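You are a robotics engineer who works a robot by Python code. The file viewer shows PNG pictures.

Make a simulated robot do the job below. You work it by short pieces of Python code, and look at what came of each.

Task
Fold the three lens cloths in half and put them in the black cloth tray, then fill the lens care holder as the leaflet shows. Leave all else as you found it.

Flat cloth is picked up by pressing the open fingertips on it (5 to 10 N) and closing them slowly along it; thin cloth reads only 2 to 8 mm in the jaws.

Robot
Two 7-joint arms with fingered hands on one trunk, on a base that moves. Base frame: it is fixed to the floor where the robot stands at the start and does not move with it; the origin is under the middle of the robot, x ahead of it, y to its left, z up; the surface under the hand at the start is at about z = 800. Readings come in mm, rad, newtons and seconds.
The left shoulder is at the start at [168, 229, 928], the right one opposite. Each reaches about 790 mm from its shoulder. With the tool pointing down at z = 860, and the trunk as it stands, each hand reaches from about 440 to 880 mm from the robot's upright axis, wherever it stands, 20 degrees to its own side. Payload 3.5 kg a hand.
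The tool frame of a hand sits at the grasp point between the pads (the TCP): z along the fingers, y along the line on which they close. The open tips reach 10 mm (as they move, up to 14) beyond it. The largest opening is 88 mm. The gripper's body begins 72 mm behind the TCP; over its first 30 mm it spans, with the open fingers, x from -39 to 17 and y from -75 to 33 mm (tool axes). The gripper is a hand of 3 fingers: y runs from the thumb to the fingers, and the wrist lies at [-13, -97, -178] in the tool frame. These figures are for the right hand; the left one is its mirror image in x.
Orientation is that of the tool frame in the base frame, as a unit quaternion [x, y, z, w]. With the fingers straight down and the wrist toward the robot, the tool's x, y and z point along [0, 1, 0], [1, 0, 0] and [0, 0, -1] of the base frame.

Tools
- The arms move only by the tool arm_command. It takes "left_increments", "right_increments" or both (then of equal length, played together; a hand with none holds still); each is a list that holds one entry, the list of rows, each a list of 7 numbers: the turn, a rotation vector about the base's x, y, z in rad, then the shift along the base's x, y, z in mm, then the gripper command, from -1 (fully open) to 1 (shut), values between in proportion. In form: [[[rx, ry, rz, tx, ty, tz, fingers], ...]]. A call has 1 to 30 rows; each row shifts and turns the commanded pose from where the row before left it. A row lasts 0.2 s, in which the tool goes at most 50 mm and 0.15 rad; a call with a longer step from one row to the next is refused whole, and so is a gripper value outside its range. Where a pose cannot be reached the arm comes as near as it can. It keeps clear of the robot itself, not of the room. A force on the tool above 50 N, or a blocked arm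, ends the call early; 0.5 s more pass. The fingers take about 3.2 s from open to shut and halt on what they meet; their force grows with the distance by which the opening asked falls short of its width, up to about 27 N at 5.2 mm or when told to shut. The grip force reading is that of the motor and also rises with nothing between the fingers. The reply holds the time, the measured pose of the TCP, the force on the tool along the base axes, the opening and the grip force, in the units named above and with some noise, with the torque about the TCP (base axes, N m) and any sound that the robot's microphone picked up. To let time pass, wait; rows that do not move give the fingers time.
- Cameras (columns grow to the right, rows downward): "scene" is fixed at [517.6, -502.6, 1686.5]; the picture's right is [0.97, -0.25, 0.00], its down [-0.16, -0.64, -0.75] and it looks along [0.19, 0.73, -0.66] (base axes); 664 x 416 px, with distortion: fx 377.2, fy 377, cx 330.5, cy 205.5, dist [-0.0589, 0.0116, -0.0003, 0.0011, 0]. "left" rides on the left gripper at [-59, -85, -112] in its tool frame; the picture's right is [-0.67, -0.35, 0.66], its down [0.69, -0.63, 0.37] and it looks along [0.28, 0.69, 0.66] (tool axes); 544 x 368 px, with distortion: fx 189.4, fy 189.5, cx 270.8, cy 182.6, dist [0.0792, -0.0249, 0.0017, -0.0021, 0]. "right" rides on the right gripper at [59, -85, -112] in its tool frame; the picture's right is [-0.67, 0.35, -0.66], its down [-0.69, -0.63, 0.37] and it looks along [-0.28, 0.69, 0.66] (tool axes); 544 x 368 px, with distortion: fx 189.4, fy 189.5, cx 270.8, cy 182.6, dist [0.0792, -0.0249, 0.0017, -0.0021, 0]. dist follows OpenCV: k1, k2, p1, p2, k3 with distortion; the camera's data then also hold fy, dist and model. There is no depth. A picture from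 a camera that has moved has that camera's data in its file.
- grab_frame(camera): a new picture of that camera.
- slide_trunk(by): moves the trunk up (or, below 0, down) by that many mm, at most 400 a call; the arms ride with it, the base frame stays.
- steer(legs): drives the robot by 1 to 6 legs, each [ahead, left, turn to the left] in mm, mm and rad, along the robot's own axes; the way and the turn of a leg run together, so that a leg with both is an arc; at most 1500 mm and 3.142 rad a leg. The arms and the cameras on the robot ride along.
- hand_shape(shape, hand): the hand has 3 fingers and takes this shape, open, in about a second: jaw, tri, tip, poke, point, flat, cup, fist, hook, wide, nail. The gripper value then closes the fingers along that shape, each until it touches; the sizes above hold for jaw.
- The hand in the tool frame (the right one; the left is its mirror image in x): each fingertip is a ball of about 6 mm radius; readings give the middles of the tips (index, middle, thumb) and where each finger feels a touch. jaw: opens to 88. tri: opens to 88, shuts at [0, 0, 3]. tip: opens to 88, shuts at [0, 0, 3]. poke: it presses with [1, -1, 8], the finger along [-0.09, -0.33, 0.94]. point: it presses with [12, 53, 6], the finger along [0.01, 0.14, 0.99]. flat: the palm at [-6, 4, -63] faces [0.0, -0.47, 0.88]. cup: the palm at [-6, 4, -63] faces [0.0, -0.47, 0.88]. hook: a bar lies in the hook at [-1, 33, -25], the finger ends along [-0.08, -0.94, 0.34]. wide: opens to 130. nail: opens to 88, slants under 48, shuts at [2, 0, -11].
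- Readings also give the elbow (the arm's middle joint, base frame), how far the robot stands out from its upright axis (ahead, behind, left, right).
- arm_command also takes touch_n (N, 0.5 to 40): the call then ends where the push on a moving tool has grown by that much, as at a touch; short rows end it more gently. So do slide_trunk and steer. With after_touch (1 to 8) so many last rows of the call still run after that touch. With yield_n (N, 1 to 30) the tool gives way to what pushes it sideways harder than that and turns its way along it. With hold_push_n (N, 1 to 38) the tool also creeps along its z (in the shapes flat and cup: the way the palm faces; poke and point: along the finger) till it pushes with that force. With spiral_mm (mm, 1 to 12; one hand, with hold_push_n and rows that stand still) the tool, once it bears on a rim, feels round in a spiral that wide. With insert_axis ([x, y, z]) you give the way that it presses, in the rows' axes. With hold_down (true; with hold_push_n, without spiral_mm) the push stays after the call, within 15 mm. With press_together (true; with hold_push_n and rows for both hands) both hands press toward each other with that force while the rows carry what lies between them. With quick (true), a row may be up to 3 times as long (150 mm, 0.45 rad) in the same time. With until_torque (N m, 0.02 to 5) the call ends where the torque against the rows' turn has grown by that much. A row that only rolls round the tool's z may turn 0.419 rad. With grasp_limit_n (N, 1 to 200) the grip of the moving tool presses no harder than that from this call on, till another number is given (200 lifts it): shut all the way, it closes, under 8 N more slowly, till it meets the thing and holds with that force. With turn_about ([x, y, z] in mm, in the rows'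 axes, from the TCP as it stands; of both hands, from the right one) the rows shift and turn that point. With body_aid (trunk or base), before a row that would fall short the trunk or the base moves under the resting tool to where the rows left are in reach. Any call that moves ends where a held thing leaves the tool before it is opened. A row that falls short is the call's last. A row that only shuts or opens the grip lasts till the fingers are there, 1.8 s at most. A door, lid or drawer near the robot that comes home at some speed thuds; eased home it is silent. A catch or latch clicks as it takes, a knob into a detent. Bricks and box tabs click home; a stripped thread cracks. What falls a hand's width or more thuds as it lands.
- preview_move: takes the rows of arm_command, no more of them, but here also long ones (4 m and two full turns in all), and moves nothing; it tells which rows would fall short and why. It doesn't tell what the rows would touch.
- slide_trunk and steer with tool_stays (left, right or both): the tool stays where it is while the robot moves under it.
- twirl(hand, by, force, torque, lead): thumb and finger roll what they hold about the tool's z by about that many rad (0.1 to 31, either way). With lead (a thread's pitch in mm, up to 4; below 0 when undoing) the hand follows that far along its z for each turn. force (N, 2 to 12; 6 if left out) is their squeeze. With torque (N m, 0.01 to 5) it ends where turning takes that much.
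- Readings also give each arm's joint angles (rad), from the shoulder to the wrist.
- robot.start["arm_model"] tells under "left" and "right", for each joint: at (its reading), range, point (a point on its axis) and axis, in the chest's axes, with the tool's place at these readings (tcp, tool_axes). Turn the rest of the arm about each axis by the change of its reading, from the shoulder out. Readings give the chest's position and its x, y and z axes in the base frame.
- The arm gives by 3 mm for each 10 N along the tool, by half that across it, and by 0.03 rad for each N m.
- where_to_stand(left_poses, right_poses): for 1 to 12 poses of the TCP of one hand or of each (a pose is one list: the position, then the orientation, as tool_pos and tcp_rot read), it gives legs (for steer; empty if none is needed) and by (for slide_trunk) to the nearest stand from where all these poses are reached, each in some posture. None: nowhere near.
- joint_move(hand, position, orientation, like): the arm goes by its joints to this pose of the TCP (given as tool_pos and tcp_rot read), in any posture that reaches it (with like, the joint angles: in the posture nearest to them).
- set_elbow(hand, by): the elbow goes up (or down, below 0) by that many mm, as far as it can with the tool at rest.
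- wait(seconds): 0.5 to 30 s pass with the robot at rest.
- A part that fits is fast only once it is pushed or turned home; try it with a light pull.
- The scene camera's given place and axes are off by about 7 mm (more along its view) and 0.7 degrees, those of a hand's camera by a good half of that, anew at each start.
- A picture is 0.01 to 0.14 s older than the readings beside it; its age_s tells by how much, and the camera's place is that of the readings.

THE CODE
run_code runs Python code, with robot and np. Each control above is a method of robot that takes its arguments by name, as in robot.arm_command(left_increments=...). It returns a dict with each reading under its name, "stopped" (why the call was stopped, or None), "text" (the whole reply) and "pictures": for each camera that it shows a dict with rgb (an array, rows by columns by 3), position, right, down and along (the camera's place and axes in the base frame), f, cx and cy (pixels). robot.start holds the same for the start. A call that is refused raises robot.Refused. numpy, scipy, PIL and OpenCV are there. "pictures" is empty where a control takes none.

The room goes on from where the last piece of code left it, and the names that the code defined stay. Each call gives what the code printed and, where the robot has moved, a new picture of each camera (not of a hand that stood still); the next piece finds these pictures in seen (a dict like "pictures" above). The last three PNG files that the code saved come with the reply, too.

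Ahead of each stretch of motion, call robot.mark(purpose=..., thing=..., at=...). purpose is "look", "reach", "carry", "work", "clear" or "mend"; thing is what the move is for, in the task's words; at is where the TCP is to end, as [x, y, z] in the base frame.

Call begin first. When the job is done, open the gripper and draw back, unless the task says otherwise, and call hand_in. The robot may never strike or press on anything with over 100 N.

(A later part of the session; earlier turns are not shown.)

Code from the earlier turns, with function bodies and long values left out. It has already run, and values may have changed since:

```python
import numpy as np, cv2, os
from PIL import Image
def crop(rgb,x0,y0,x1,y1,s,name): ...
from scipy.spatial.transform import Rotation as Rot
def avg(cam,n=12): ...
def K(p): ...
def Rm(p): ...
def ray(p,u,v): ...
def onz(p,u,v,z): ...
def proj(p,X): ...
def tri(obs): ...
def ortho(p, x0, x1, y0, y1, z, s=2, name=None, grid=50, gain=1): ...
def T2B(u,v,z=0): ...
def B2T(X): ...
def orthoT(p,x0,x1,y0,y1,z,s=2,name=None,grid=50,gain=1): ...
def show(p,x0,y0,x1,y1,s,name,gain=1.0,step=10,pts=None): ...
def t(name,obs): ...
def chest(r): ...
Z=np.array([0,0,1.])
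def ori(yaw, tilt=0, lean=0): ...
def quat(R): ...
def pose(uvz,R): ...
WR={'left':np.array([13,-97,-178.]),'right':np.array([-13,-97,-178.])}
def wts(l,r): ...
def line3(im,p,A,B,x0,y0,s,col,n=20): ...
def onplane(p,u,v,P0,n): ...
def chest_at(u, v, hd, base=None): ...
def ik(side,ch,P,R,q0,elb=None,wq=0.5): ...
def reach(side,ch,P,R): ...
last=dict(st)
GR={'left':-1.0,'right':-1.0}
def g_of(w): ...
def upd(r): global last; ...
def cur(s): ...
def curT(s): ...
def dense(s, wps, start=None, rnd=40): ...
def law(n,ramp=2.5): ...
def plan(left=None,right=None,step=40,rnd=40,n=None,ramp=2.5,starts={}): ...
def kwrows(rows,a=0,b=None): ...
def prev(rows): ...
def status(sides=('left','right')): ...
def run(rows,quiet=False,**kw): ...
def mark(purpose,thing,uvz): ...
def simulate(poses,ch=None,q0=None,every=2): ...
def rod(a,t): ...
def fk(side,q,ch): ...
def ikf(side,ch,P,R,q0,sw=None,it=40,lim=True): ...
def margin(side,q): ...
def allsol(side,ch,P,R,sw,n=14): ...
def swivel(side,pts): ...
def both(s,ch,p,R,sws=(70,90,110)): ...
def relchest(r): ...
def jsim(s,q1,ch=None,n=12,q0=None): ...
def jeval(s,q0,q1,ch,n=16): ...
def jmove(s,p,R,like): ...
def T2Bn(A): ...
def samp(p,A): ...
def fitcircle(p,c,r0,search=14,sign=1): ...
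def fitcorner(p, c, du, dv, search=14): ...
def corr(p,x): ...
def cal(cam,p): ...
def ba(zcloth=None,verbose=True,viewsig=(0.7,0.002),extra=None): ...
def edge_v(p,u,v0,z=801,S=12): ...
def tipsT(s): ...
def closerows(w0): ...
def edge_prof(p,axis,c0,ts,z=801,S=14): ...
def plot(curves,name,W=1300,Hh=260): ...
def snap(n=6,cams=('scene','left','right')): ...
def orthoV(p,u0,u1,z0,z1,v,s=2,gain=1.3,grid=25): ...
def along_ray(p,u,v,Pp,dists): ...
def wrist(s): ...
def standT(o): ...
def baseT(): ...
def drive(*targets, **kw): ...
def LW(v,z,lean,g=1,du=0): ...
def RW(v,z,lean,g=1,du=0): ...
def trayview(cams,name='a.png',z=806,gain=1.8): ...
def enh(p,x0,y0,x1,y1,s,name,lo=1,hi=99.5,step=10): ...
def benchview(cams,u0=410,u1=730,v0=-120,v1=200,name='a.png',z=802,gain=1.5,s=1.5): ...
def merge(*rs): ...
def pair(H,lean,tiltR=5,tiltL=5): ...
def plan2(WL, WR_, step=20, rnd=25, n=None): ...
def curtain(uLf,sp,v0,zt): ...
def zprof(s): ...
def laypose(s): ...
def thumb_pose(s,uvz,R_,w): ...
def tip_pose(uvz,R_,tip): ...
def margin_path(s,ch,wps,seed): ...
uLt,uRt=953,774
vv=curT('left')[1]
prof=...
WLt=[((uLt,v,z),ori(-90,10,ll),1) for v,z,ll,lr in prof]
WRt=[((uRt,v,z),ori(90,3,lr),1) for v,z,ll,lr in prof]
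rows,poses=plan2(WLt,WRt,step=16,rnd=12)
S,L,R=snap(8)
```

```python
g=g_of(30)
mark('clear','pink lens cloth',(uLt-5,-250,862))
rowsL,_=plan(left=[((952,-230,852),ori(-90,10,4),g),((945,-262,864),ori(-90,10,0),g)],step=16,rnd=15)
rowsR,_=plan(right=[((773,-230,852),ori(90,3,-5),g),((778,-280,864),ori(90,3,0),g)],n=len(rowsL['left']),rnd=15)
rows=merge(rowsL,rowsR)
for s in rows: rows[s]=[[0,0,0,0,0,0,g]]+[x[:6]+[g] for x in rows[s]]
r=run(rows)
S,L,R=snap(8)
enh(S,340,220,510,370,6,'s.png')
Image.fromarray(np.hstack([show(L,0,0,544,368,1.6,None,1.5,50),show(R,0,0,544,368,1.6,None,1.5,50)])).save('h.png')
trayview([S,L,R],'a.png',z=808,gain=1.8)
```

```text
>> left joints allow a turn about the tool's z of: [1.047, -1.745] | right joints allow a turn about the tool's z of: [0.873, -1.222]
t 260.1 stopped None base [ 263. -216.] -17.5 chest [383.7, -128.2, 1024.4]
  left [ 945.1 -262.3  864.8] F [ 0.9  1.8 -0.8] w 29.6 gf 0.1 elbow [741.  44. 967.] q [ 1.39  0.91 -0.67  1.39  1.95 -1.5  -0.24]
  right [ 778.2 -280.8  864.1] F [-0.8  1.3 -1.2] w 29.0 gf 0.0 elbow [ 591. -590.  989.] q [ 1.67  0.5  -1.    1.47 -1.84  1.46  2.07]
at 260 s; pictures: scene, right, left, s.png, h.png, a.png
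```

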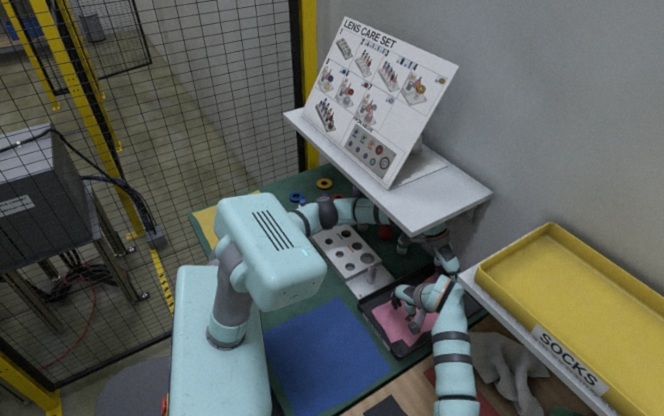

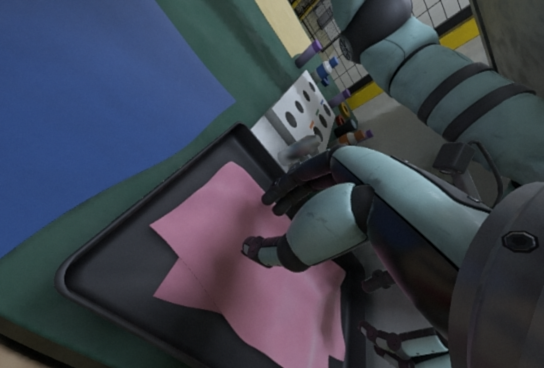

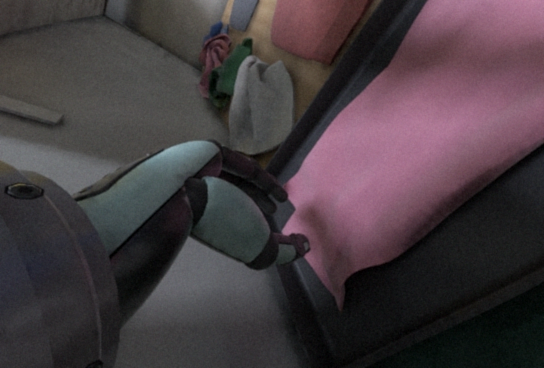

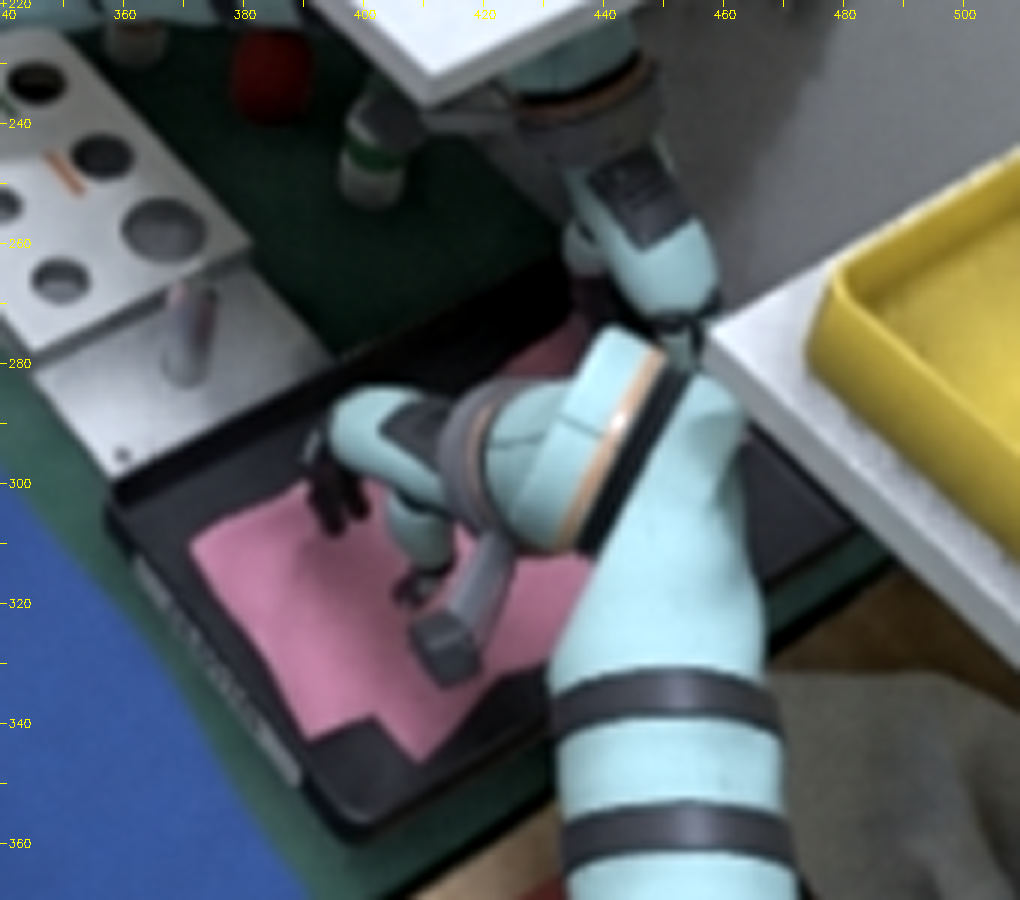

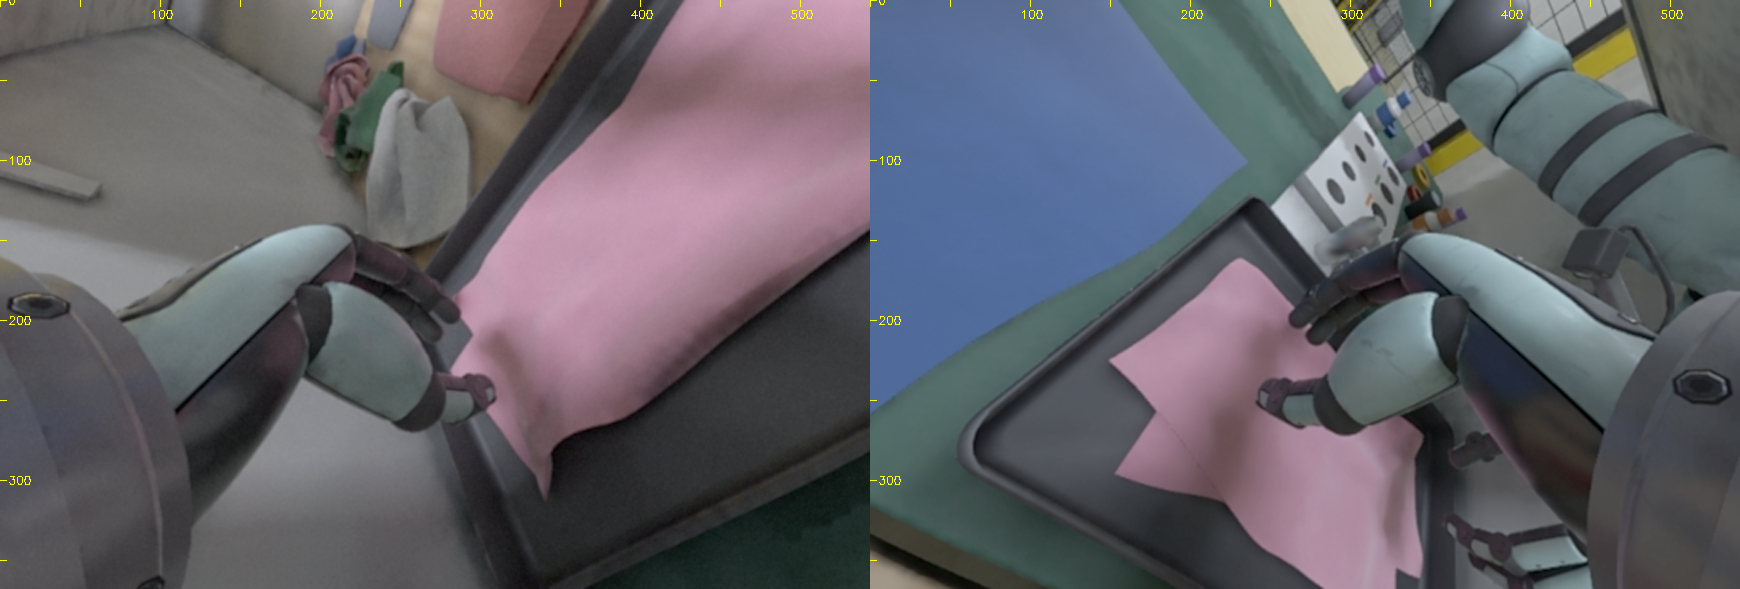

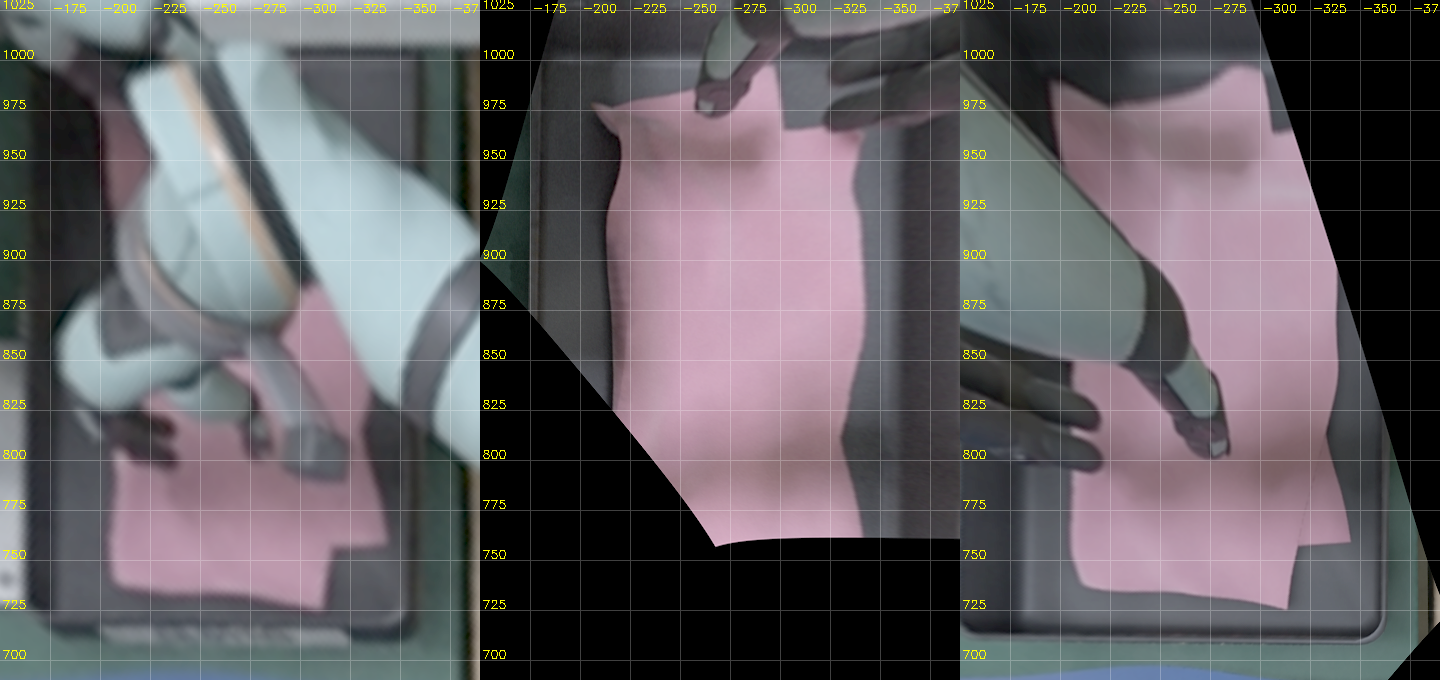

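```python
g=GR['left']
PL=np.array([936,-258,820.]); PR=np.array([775,-270,820.])
rows,_=plan2([(tuple(PL),ori(-98,10,0.3),g)],[(tuple(PR),ori(82,3,0.3),g)],step=16)
mark('mend','pink lens cloth: square its fold',PL)
r=run(rows); print(tipsT('left')[:,2],tipsT('right')[:,2])
z0=[0,0,0,0,0,0,g]
r=run({s:[[0,0,0,0,0,-2,g],z0,z0,z0] for s in ('left','right')},hold_push_n=4)
print(tipsT('left')[:,2],tipsT('right')[:,2])
def rot_about(p,c,a):
    a=np.radians(a); d=np.array(p[:2])-c
    return np.r_[c+np.array([d[0]*np.cos(a)-d[1]*np.sin(a),d[0]*np.sin(a)+d[1]*np.cos(a)]),p[2]]
if not r['stopped'] and all(1.5<last[s+'_ft_force'][2]<9 for s in ('left','right')):
    c=np.array([860,-207.]); pl=curT('left'); pr=curT('right'); Rl=cur('left')[1]; Rr=cur('right')[1]
    Rz=lambda a: Rot.from_rotvec(Z*np.radians(a)).as_matrix()
    rows,_=plan2([(tuple(rot_about(pl,c,a)),Rz(a)@Rl,g) for a in (8,16.5)],[(tuple(rot_about(pr,c,a)),Rz(a)@Rr,g) for a in (8,16.5)],step=9)
    r=run(rows)
S,L,R=snap(8)
Image.fromarray(np.hstack([show(L,0,0,544,368,1.6,None,1.5,50),show(R,0,0,544,368,1.6,None,1.5,50)])).save('h.png')
trayview([S,L,R],'a.png',z=808,gain=1.8)
```

```text
>> left joints allow a turn about the tool's z of: [1.222, -1.92] | right joints allow a turn about the tool's z of: [0.698, -1.396]
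t 261.3 stopped None base [ 263. -216.] -17.5 chest [383.7, -128.0, 1024.4]
  left [ 936.3 -258.1  820. ] F [1.8 0.8 0.5] w 29.6 gf 0.0 elbow [734.  45. 941.] q [ 1.3   0.87 -0.65  1.36  1.98 -1.49 -0.44]
  right [ 774.1 -269.6  819.4] F [-0.3  0.8 -1.4] w 29.0 gf 0.0 elbow [ 585. -591.  958.] q [ 1.57  0.49 -1.03  1.54 -1.97  1.34  2.29]
[816.07815106 818.64587593 817.37550394] [815.26433794 817.60765141 816.31018877]
   >> left joints allow a turn about the tool's z of: [1.222, -1.92] | right joints allow a turn about the tool's z of: [0.698, -1.396]
t 262.5 stopped None base [ 263. -216.] -17.5 chest [381.5, -128.7, 1024.8]
  left [ 936.  -258.7  815.3] F [0.5 1.3 5.4] w 29.8 gf 0.1 elbow [733.  44. 938.] q [ 1.29  0.86 -0.65  1.35  1.98 -1.48 -0.46]
  right [ 774.3 -269.7  814.3] F [-0.5  0.4  7.1] w 29.6 gf 0.1 elbow [ 584. -589.  955.] q [ 1.56  0.48 -1.04  1.53 -1.97  1.33  2.28]
[811.46588376 814.03011786 812.58120703] [810.20549281 812.55004151 811.16610181]
   >> left joints allow a turn about the tool's z of: [1.396, -1.92] | right joints allow a turn about the tool's z of: [1.047, -0.873]
t 264.8 stopped None base [ 263. -216.] -17.5 chest [381.6, -128.2, 1024.7]
  left [ 948.1 -234.8  815.8] F [ 0.4 -0.8  3.9] w 29.8 gf 0.1 elbow [725.  71. 940.] q [ 1.24  0.95 -0.66  1.47  1.79 -1.35 -0.18]
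  right [ 795.5 -291.   814.1] F [-2.4  2.3  7.4] w 30.6 gf 0.1 elbow [ 593. -574.  971.] q [ 1.63  0.44 -1.06  1.27 -1.76  1.48  1.73]
at 265 s; pictures: scene, right, left, h.png, a.png
```

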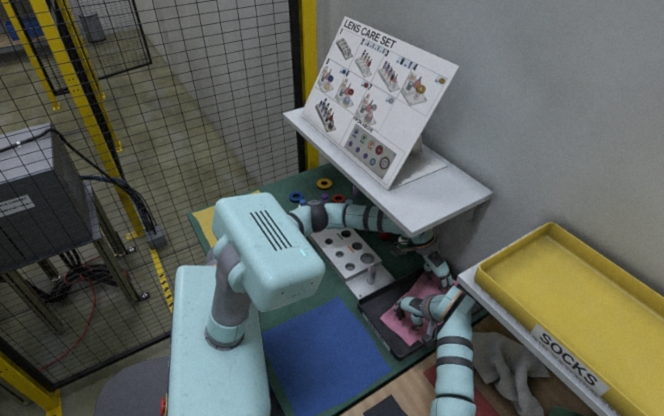

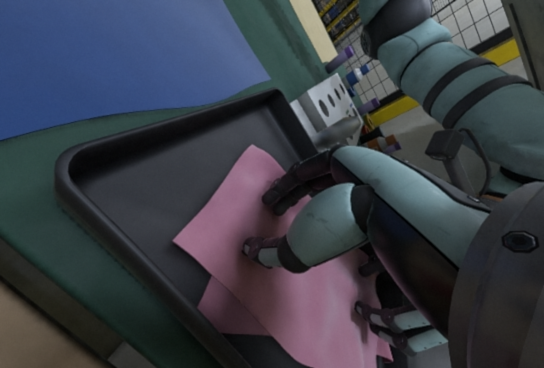

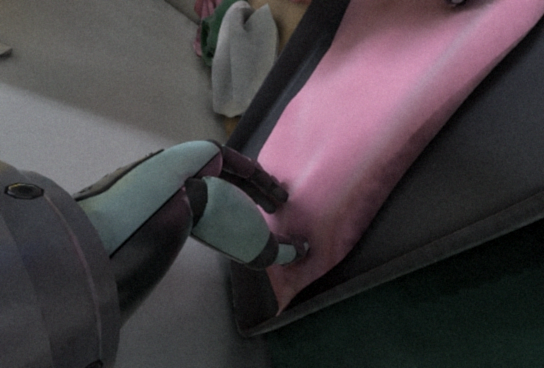

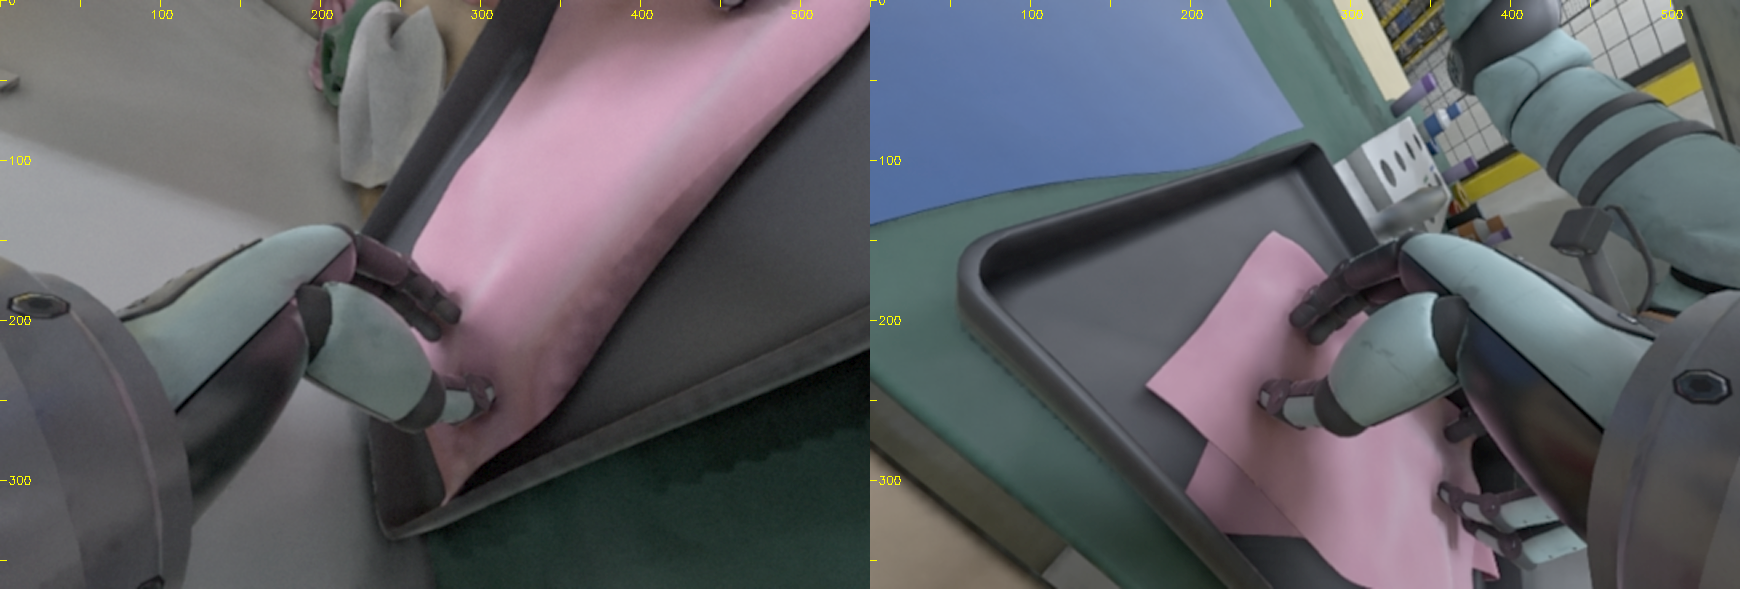

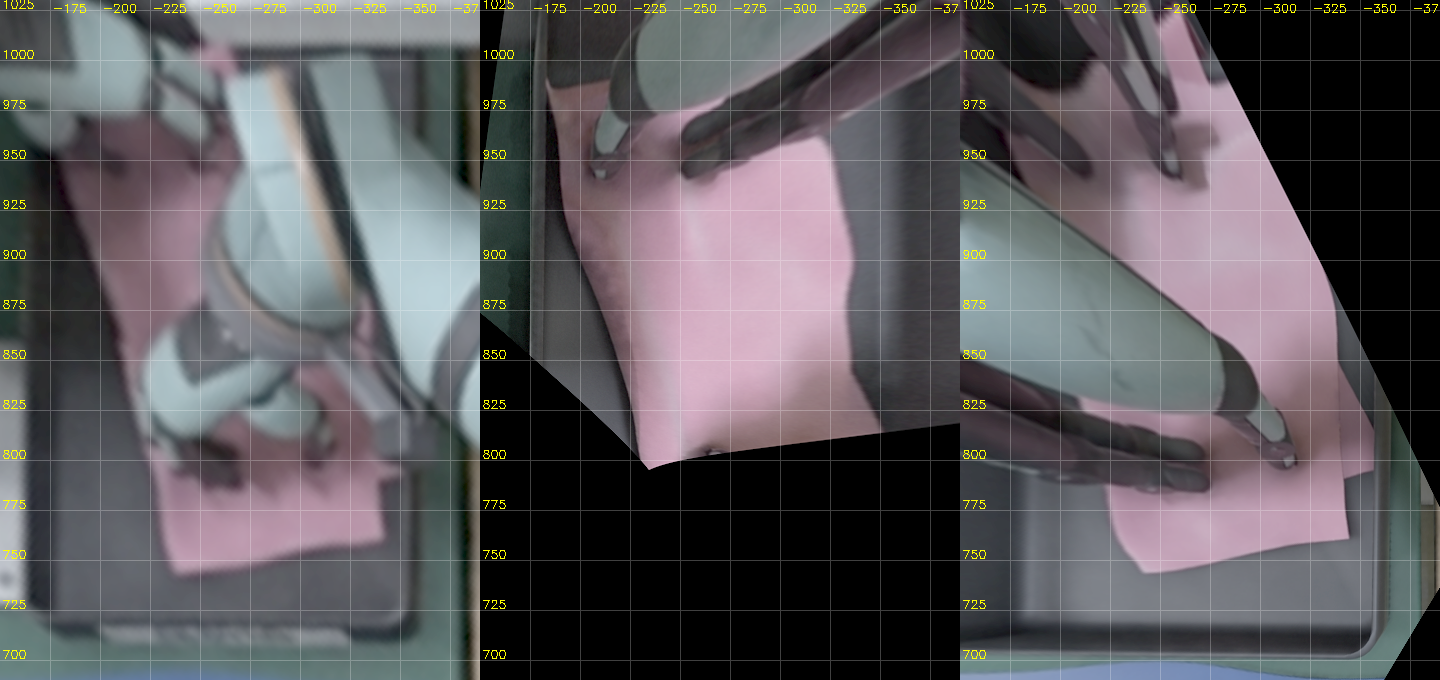

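```python
pl=curT('left'); pr=curT('right'); Rl=cur('left')[1]; Rr=cur('right')[1]
tl=np.array([940.8,-261.7,pl[2]]); tr=np.array([779.3,-259.6,pr[2]])
rows,_=plan2([(tuple((pl+tl)/2+[1.5,0,0]),Rz(-10.7)@Rl,g),(tuple(tl),Rz(-21.5)@Rl,g)],[(tuple((pr+tr)/2-[1.5,0,0]),Rz(-10.7)@Rr,g),(tuple(tr),Rz(-21.5)@Rr,g)],step=11)
r=run(rows)
pl=curT('left'); pr=curT('right')
RlD=ori(-90,10,-14); RrA=ori(88,3,16)
WL=[((pl[0],pl[1],845),cur('left')[1],g),((948,-300,858),RlD,g)]; WRr=[((pr[0],pr[1],845),cur('right')[1],g),((748,-272,858),RrA,g)]
rows,_=plan2(WL,WRr,step=18,rnd=15); r=run(rows)
if r['stopped']:
    rows,_=plan2(WL,WRr,step=18,rnd=15); r=run(rows)
S,L,R=snap(8)
Image.fromarray(np.hstack([show(L,0,0,544,368,1.6,None,1.5,50),show(R,0,0,544,368,1.6,None,1.5,50)])).save('h.png')
trayview([S,L,R],'a.png',z=807,gain=1.8)
```

```text
>> left joints allow a turn about the tool's z of: [1.047, -1.92] | right joints allow a turn about the tool's z of: [0.524, -1.396]
t 267.1 stopped None base [ 263. -216.] -17.5 chest [381.9, -128.5, 1024.7]
  left [ 940.8 -260.8  815.8] F [1.9 2.9 3.7] w 30.1 gf 0.1 elbow [736.  34. 940.] q [ 1.32  0.83 -0.64  1.27  2.04 -1.54 -0.56]
  right [ 779.3 -259.9  814.6] F [-1.3 -0.8  6. ] w 27.4 gf 0.1 elbow [ 587. -584.  957.] q [ 1.58  0.46 -1.05  1.54 -2.04  1.3   2.42]
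   >> left joints allow a turn about the tool's z of: [0.698, -1.745] | right joints allow a turn about the tool's z of: [0.873, -6.283]
t 269.9 stopped None base [ 263. -216.] -17.5 chest [383.7, -128.6, 1024.4]
  left [ 948.  -299.8  854.7] F [ 1.3  1.3 -1. ] w 31.1 gf 0.1 elbow [754. -22. 993.] q [ 1.58  0.74 -0.86  1.2   1.88 -1.66 -0.08]
  right [ 749.2 -272.5  854.2] F [-0.6  0.2 -1.9] w 27.2 gf 0.1 elbow [ 561. -621.  928.] q [ 1.43  0.56 -0.87  1.66 -1.77  1.27  2.11]
at 270 s; pictures: scene, right, left, h.png, a.png
```

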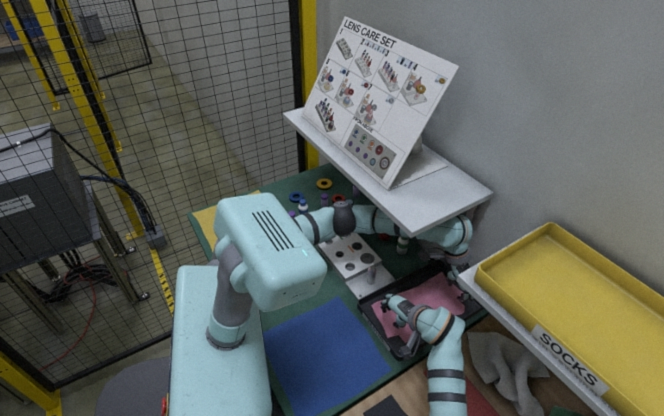

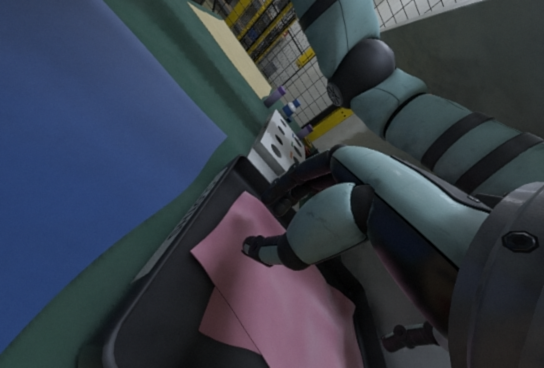

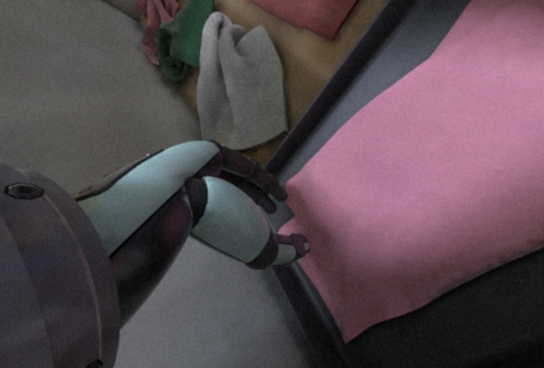

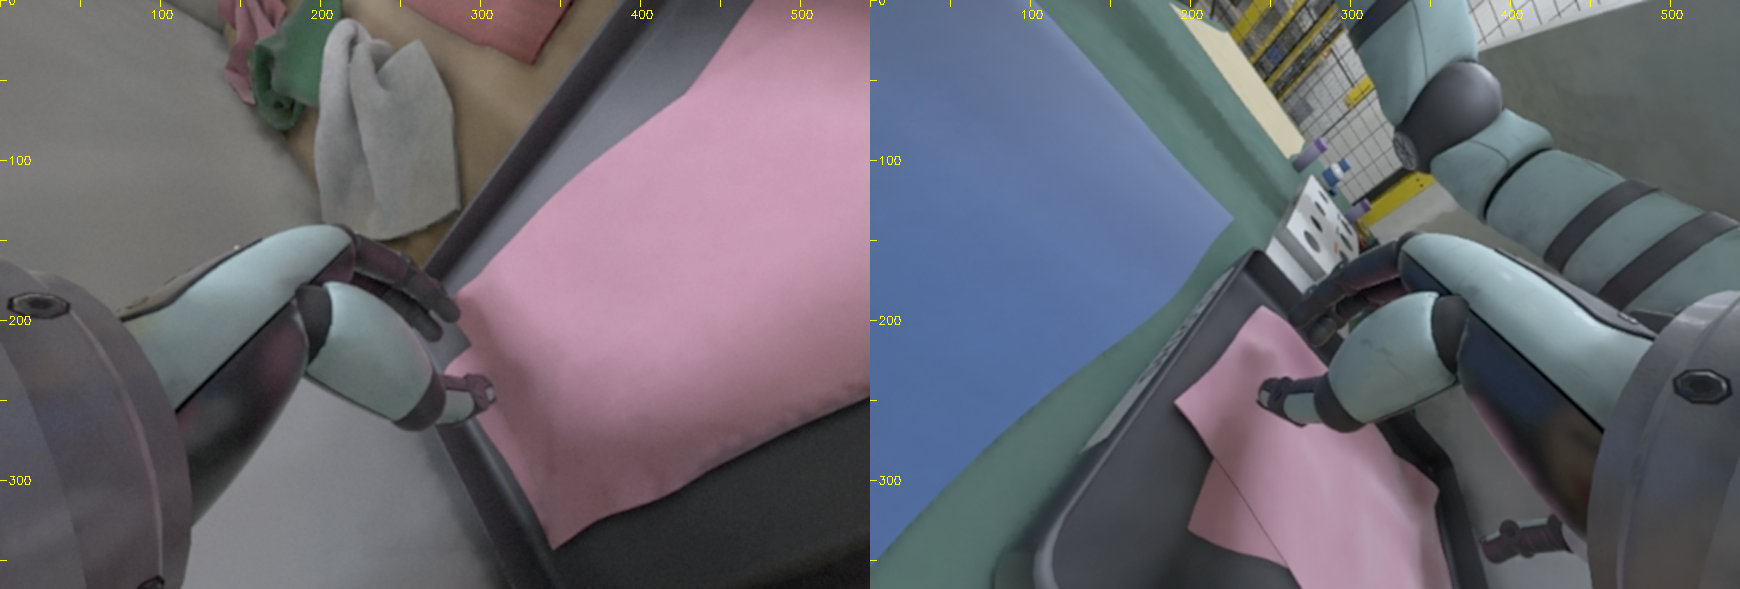

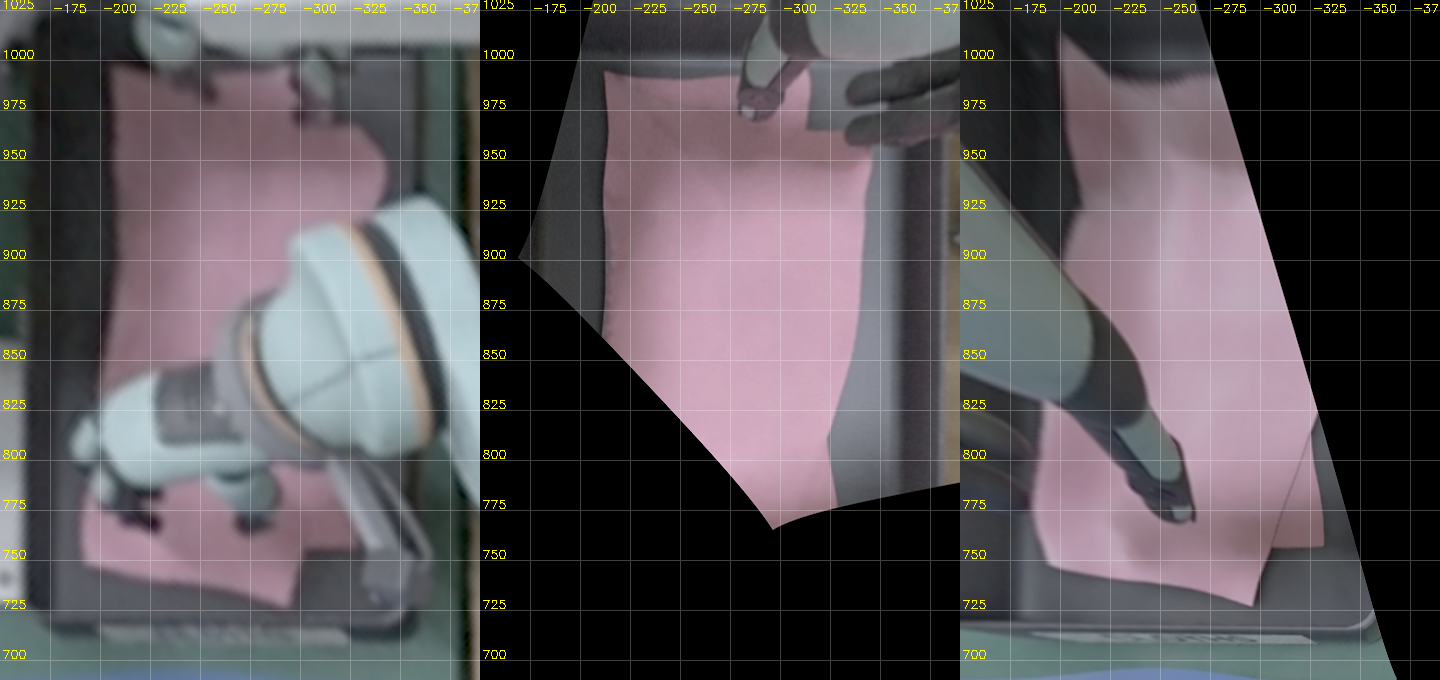

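```python
g=GR['left']
Rl=cur('left')[1]; Rr=cur('right')[1]
tl=tipsT('left'); tr=tipsT('right')
pL=curT('left')+np.array([942,-333,814])-tl[0]; pR=curT('right')+np.array([737.5,-289,814])-tr[2]
rows,_=plan2([(tuple(pL+[0,0,14]),Rl,g),(tuple(pL),Rl,g)],[(tuple(pR+[0,0,14]),Rr,g),(tuple(pR),Rr,g)],step=14,rnd=8)
mark('mend','pink lens cloth: square its fold',pL)
r=run(rows); print(tipsT('left'),tipsT('right'))
z0=[0,0,0,0,0,0,g]
r=run({s:[[0,0,0,0,0,-2,g],z0,z0,z0] for s in ('left','right')},hold_push_n=4)
print(tipsT('left'),tipsT('right'))
if not r['stopped'] and all(1.5<last[s+'_ft_force'][2]<9 for s in ('left','right')):
    pl=curT('left'); pr=curT('right')
    rows,_=plan2([(tuple(pl+[22,21,0]),cur('left')[1],g)],[(tuple(pr+[22,-28,0]),cur('right')[1],g)],step=8)
    r=run(rows)
S,L,R=snap(8)
Image.fromarray(np.hstack([show(L,0,0,544,368,1.6,None,1.5,50),show(R,0,0,544,368,1.6,None,1.5,50)])).save('h.png')
trayview([S,L,R],'a.png',z=807,gain=1.8)
```

```text
>> left joints allow a turn about the tool's z of: [0.524, -1.745] | right joints allow a turn about the tool's z of: [0.873, -6.283]
t 271.2 stopped None base [ 263. -216.] -17.5 chest [383.7, -128.7, 1024.4]
  left [ 945.6 -314.5  823.2] F [0.8 1.2 0.4] w 31.1 gf 0.0 elbow [752. -34. 976.] q [ 1.55  0.69 -0.87  1.18  1.81 -1.59 -0.11]
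  right [ 738.4 -268.5  821.5] F [-0.6 -1.  -0.1] w 27.2 gf 0.2 elbow [ 551. -622.  908.] q [ 1.36  0.55 -0.9   1.69 -1.8   1.22  2.12]
[[ 942.27901553 -333.40327747  814.28065947]
 [ 956.03789185 -334.30588654  816.86496196]
 [ 945.39657849 -291.86226941  826.07538078]] [[ 733.60847529 -247.42820162  822.94482714]
 [ 747.99172279 -248.4910308   825.21255406]
 [ 737.43923103 -287.96535247  813.44510549]]
   >> left joints allow a turn about the tool's z of: [0.524, -2.443] | right joints allow a turn about the tool's z of: [0.873, -6.283]
t 272.5 stopped None base [ 263. -216.] -17.5 chest [382.3, -129.0, 1024.6]
  left [ 945.1 -314.7  819.6] F [0.7 1.  4.3] w 30.2 gf 0.1 elbow [751. -34. 973.] q [ 1.54  0.69 -0.87  1.17  1.8  -1.58 -0.12]
  right [ 737.7 -268.1  819.3] F [-0.8 -0.9  3.5] w 29.3 gf 0.1 elbow [ 551. -621.  907.] q [ 1.36  0.55 -0.9   1.68 -1.8   1.22  2.12]
[[ 941.39095509 -332.07336088  811.74997811]
 [ 955.10348304 -333.43575646  813.99729997]
 [ 944.89395058 -291.98291398  822.34219649]] [[ 732.9079172  -246.99472731  820.68882124]
 [ 747.28714644 -248.05650032  822.9823784 ]
 [ 738.21568313 -287.8111304   811.7161483 ]]
   >> left joints allow a turn about the tool's z of: [0.524, -2.618] | right joints allow a turn about the tool's z of: [0.873, -6.283]
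t 274.4 stopped None base [ 263. -216.] -17.5 chest [382.3, -128.9, 1024.5]
  left [ 967.7 -293.4  820. ] F [-0.8 -0.8  4.2] w 31.2 gf 0.0 elbow [752. -31. 975.] q [ 1.54  0.7  -0.84  1.08  1.82 -1.59 -0.22]
  right [ 759.7 -296.4  820. ] F [-1.7  1.3  2.2] w 29.4 gf 0.0 elbow [ 550. -629.  914.] q [ 1.37  0.58 -0.88  1.59 -1.73  1.26  1.98]
at 274 s; pictures: scene, right, left, h.png, a.png
```

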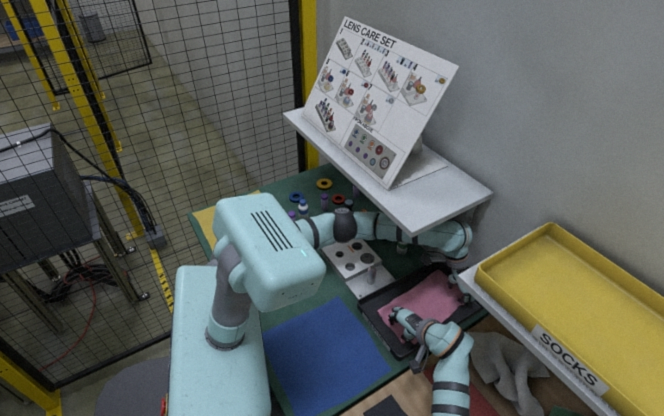

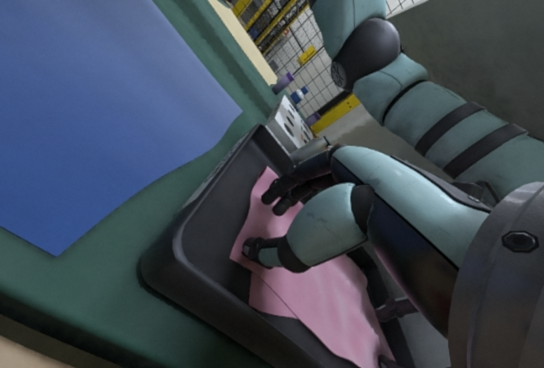

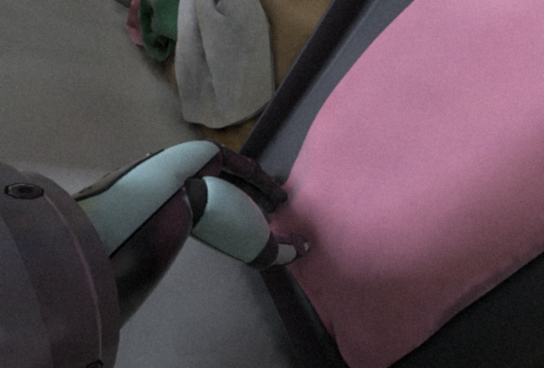

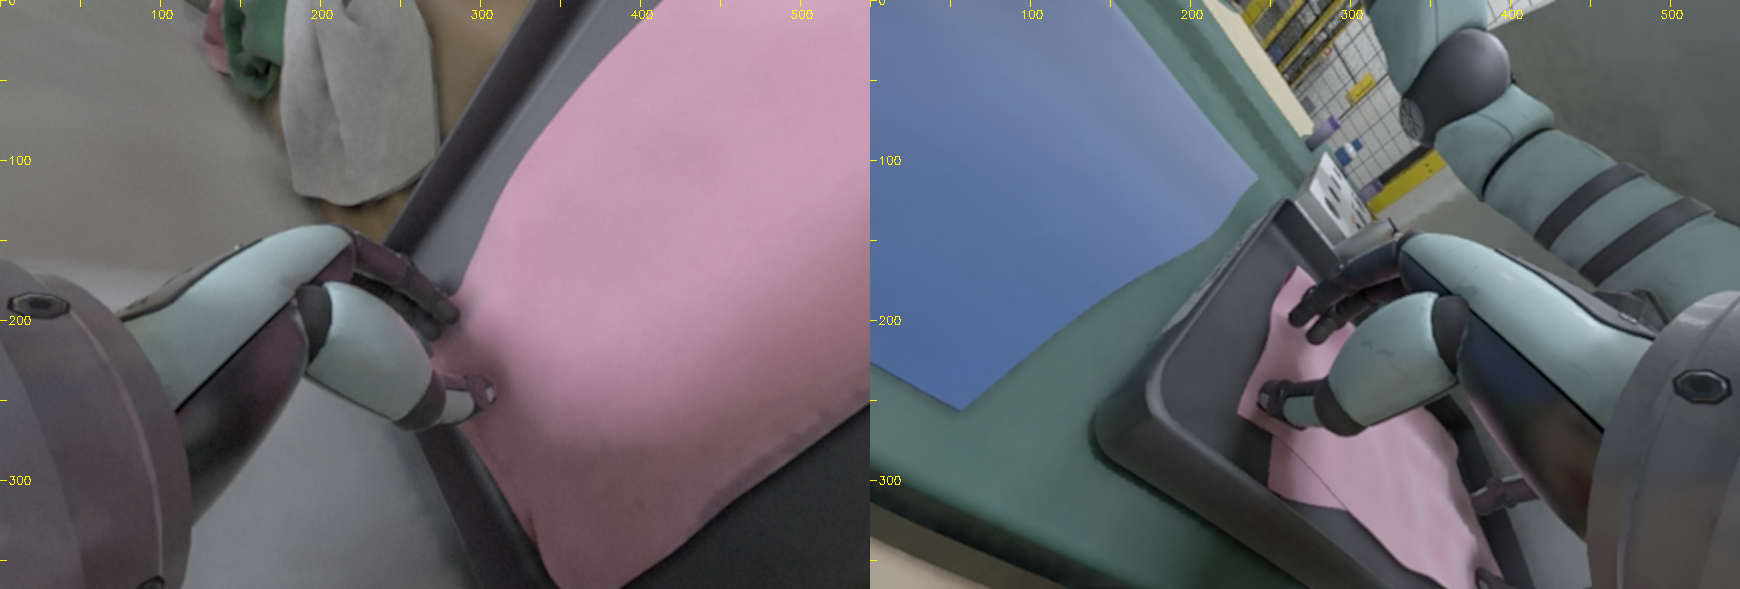

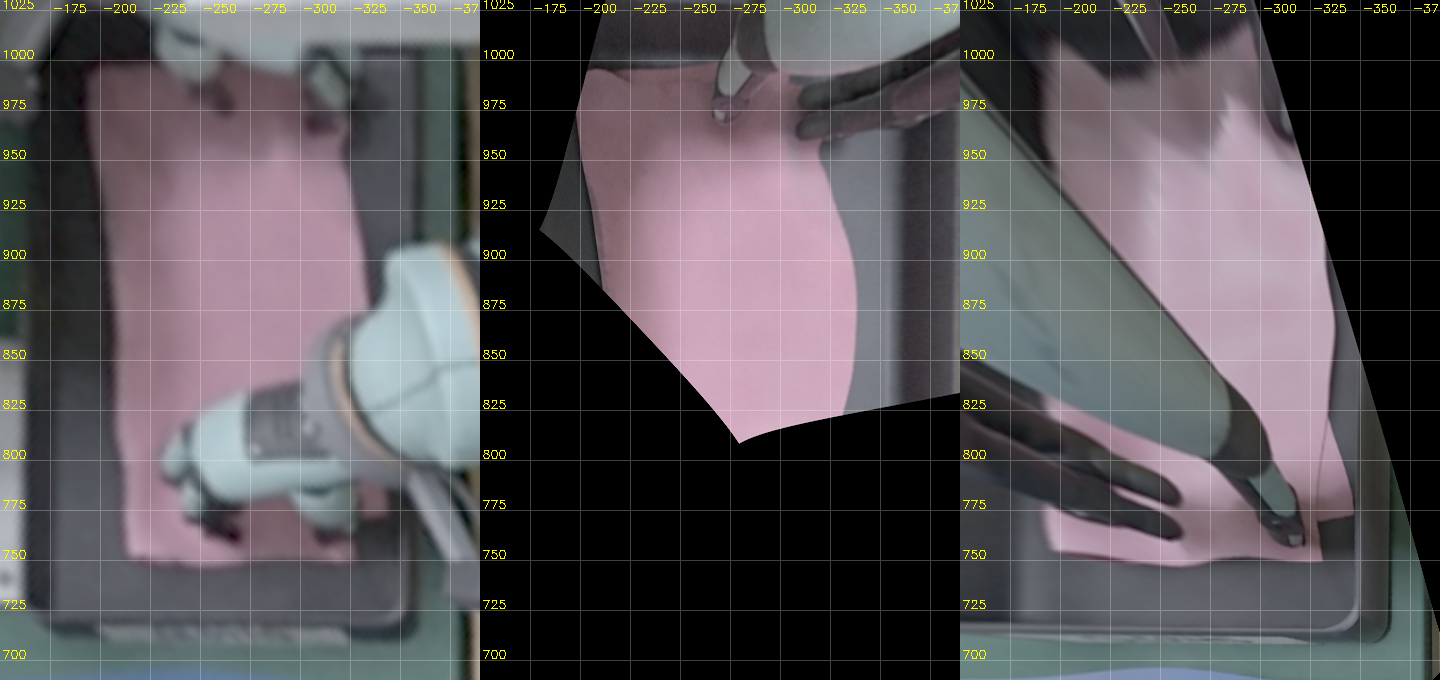

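```python
pl=curT('left'); pr=curT('right')
rows,_=plan2([(tuple(pl+[9,9,0]),cur('left')[1],g)],[(tuple(pr+[13,-12,0]),cur('right')[1],g)],step=7)
r=run(rows)
pl=curT('left'); pr=curT('right')
g2=g_of(60)
WL=[((pl[0]-4,pl[1],850),cur('left')[1],g),((925,-235,880),ori(-90,8,3),g2)]; WRr=[((pr[0],pr[1]+2,850),cur('right')[1],g),((742,-290,880),ori(90,3,3),g2)]
mark('clear','pink lens cloth',(925,-235,880))
rows,_=plan2(WL,WRr,step=24,rnd=20); r=run(rows)
if r['stopped']:
    rows,_=plan2(WL,WRr,step=24,rnd=20); r=run(rows)
S,L,R=snap(8)
Image.fromarray(np.hstack([show(L,0,0,544,368,1.6,None,1.5,50),show(R,0,0,544,368,1.6,None,1.5,50)])).save('h.png')
trayview([S,L,R],'a.png',z=808,gain=1.8)
```

```text
>> left joints allow a turn about the tool's z of: [0.349, -2.618] | right joints allow a turn about the tool's z of: [0.698, -6.283]
t 275.8 stopped None base [ 263. -216.] -17.5 chest [382.2, -129.2, 1024.6]
  left [ 975.7 -284.8  820.3] F [-1.  -1.6  4.8] w 30.8 gf 0.1 elbow [751. -29. 976.] q [ 1.54  0.7  -0.83  1.05  1.83 -1.59 -0.26]
  right [ 772.5 -308.9  820. ] F [-1.1  0.2  3.5] w 29.2 gf 0.0 elbow [ 551. -629.  918.] q [ 1.38  0.58 -0.88  1.53 -1.7   1.29  1.91]
   >> left joints allow a turn about the tool's z of: [1.222, -2.269] | right joints allow a turn about the tool's z of: [0.873, -2.094]
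t 277.7 stopped None base [ 263. -216.] -17.5 chest [383.5, -128.1, 1024.4]
  left [ 926.4 -233.   877.6] F [ 1.8  0.5 -1.3] w 58.6 gf 0.0 elbow [729.  79. 968.] q [ 1.32  1.01 -0.61  1.5   2.05 -1.5  -0.22]
  right [ 743.1 -289.7  878.3] F [-0.5 -1.5 -0.8] w 64.6 gf 0.1 elbow [ 577. -620.  985.] q [ 1.62  0.6  -0.96  1.67 -1.81  1.43  2.16]
at 278 s; pictures: scene, right, left, h.png, a.png
```

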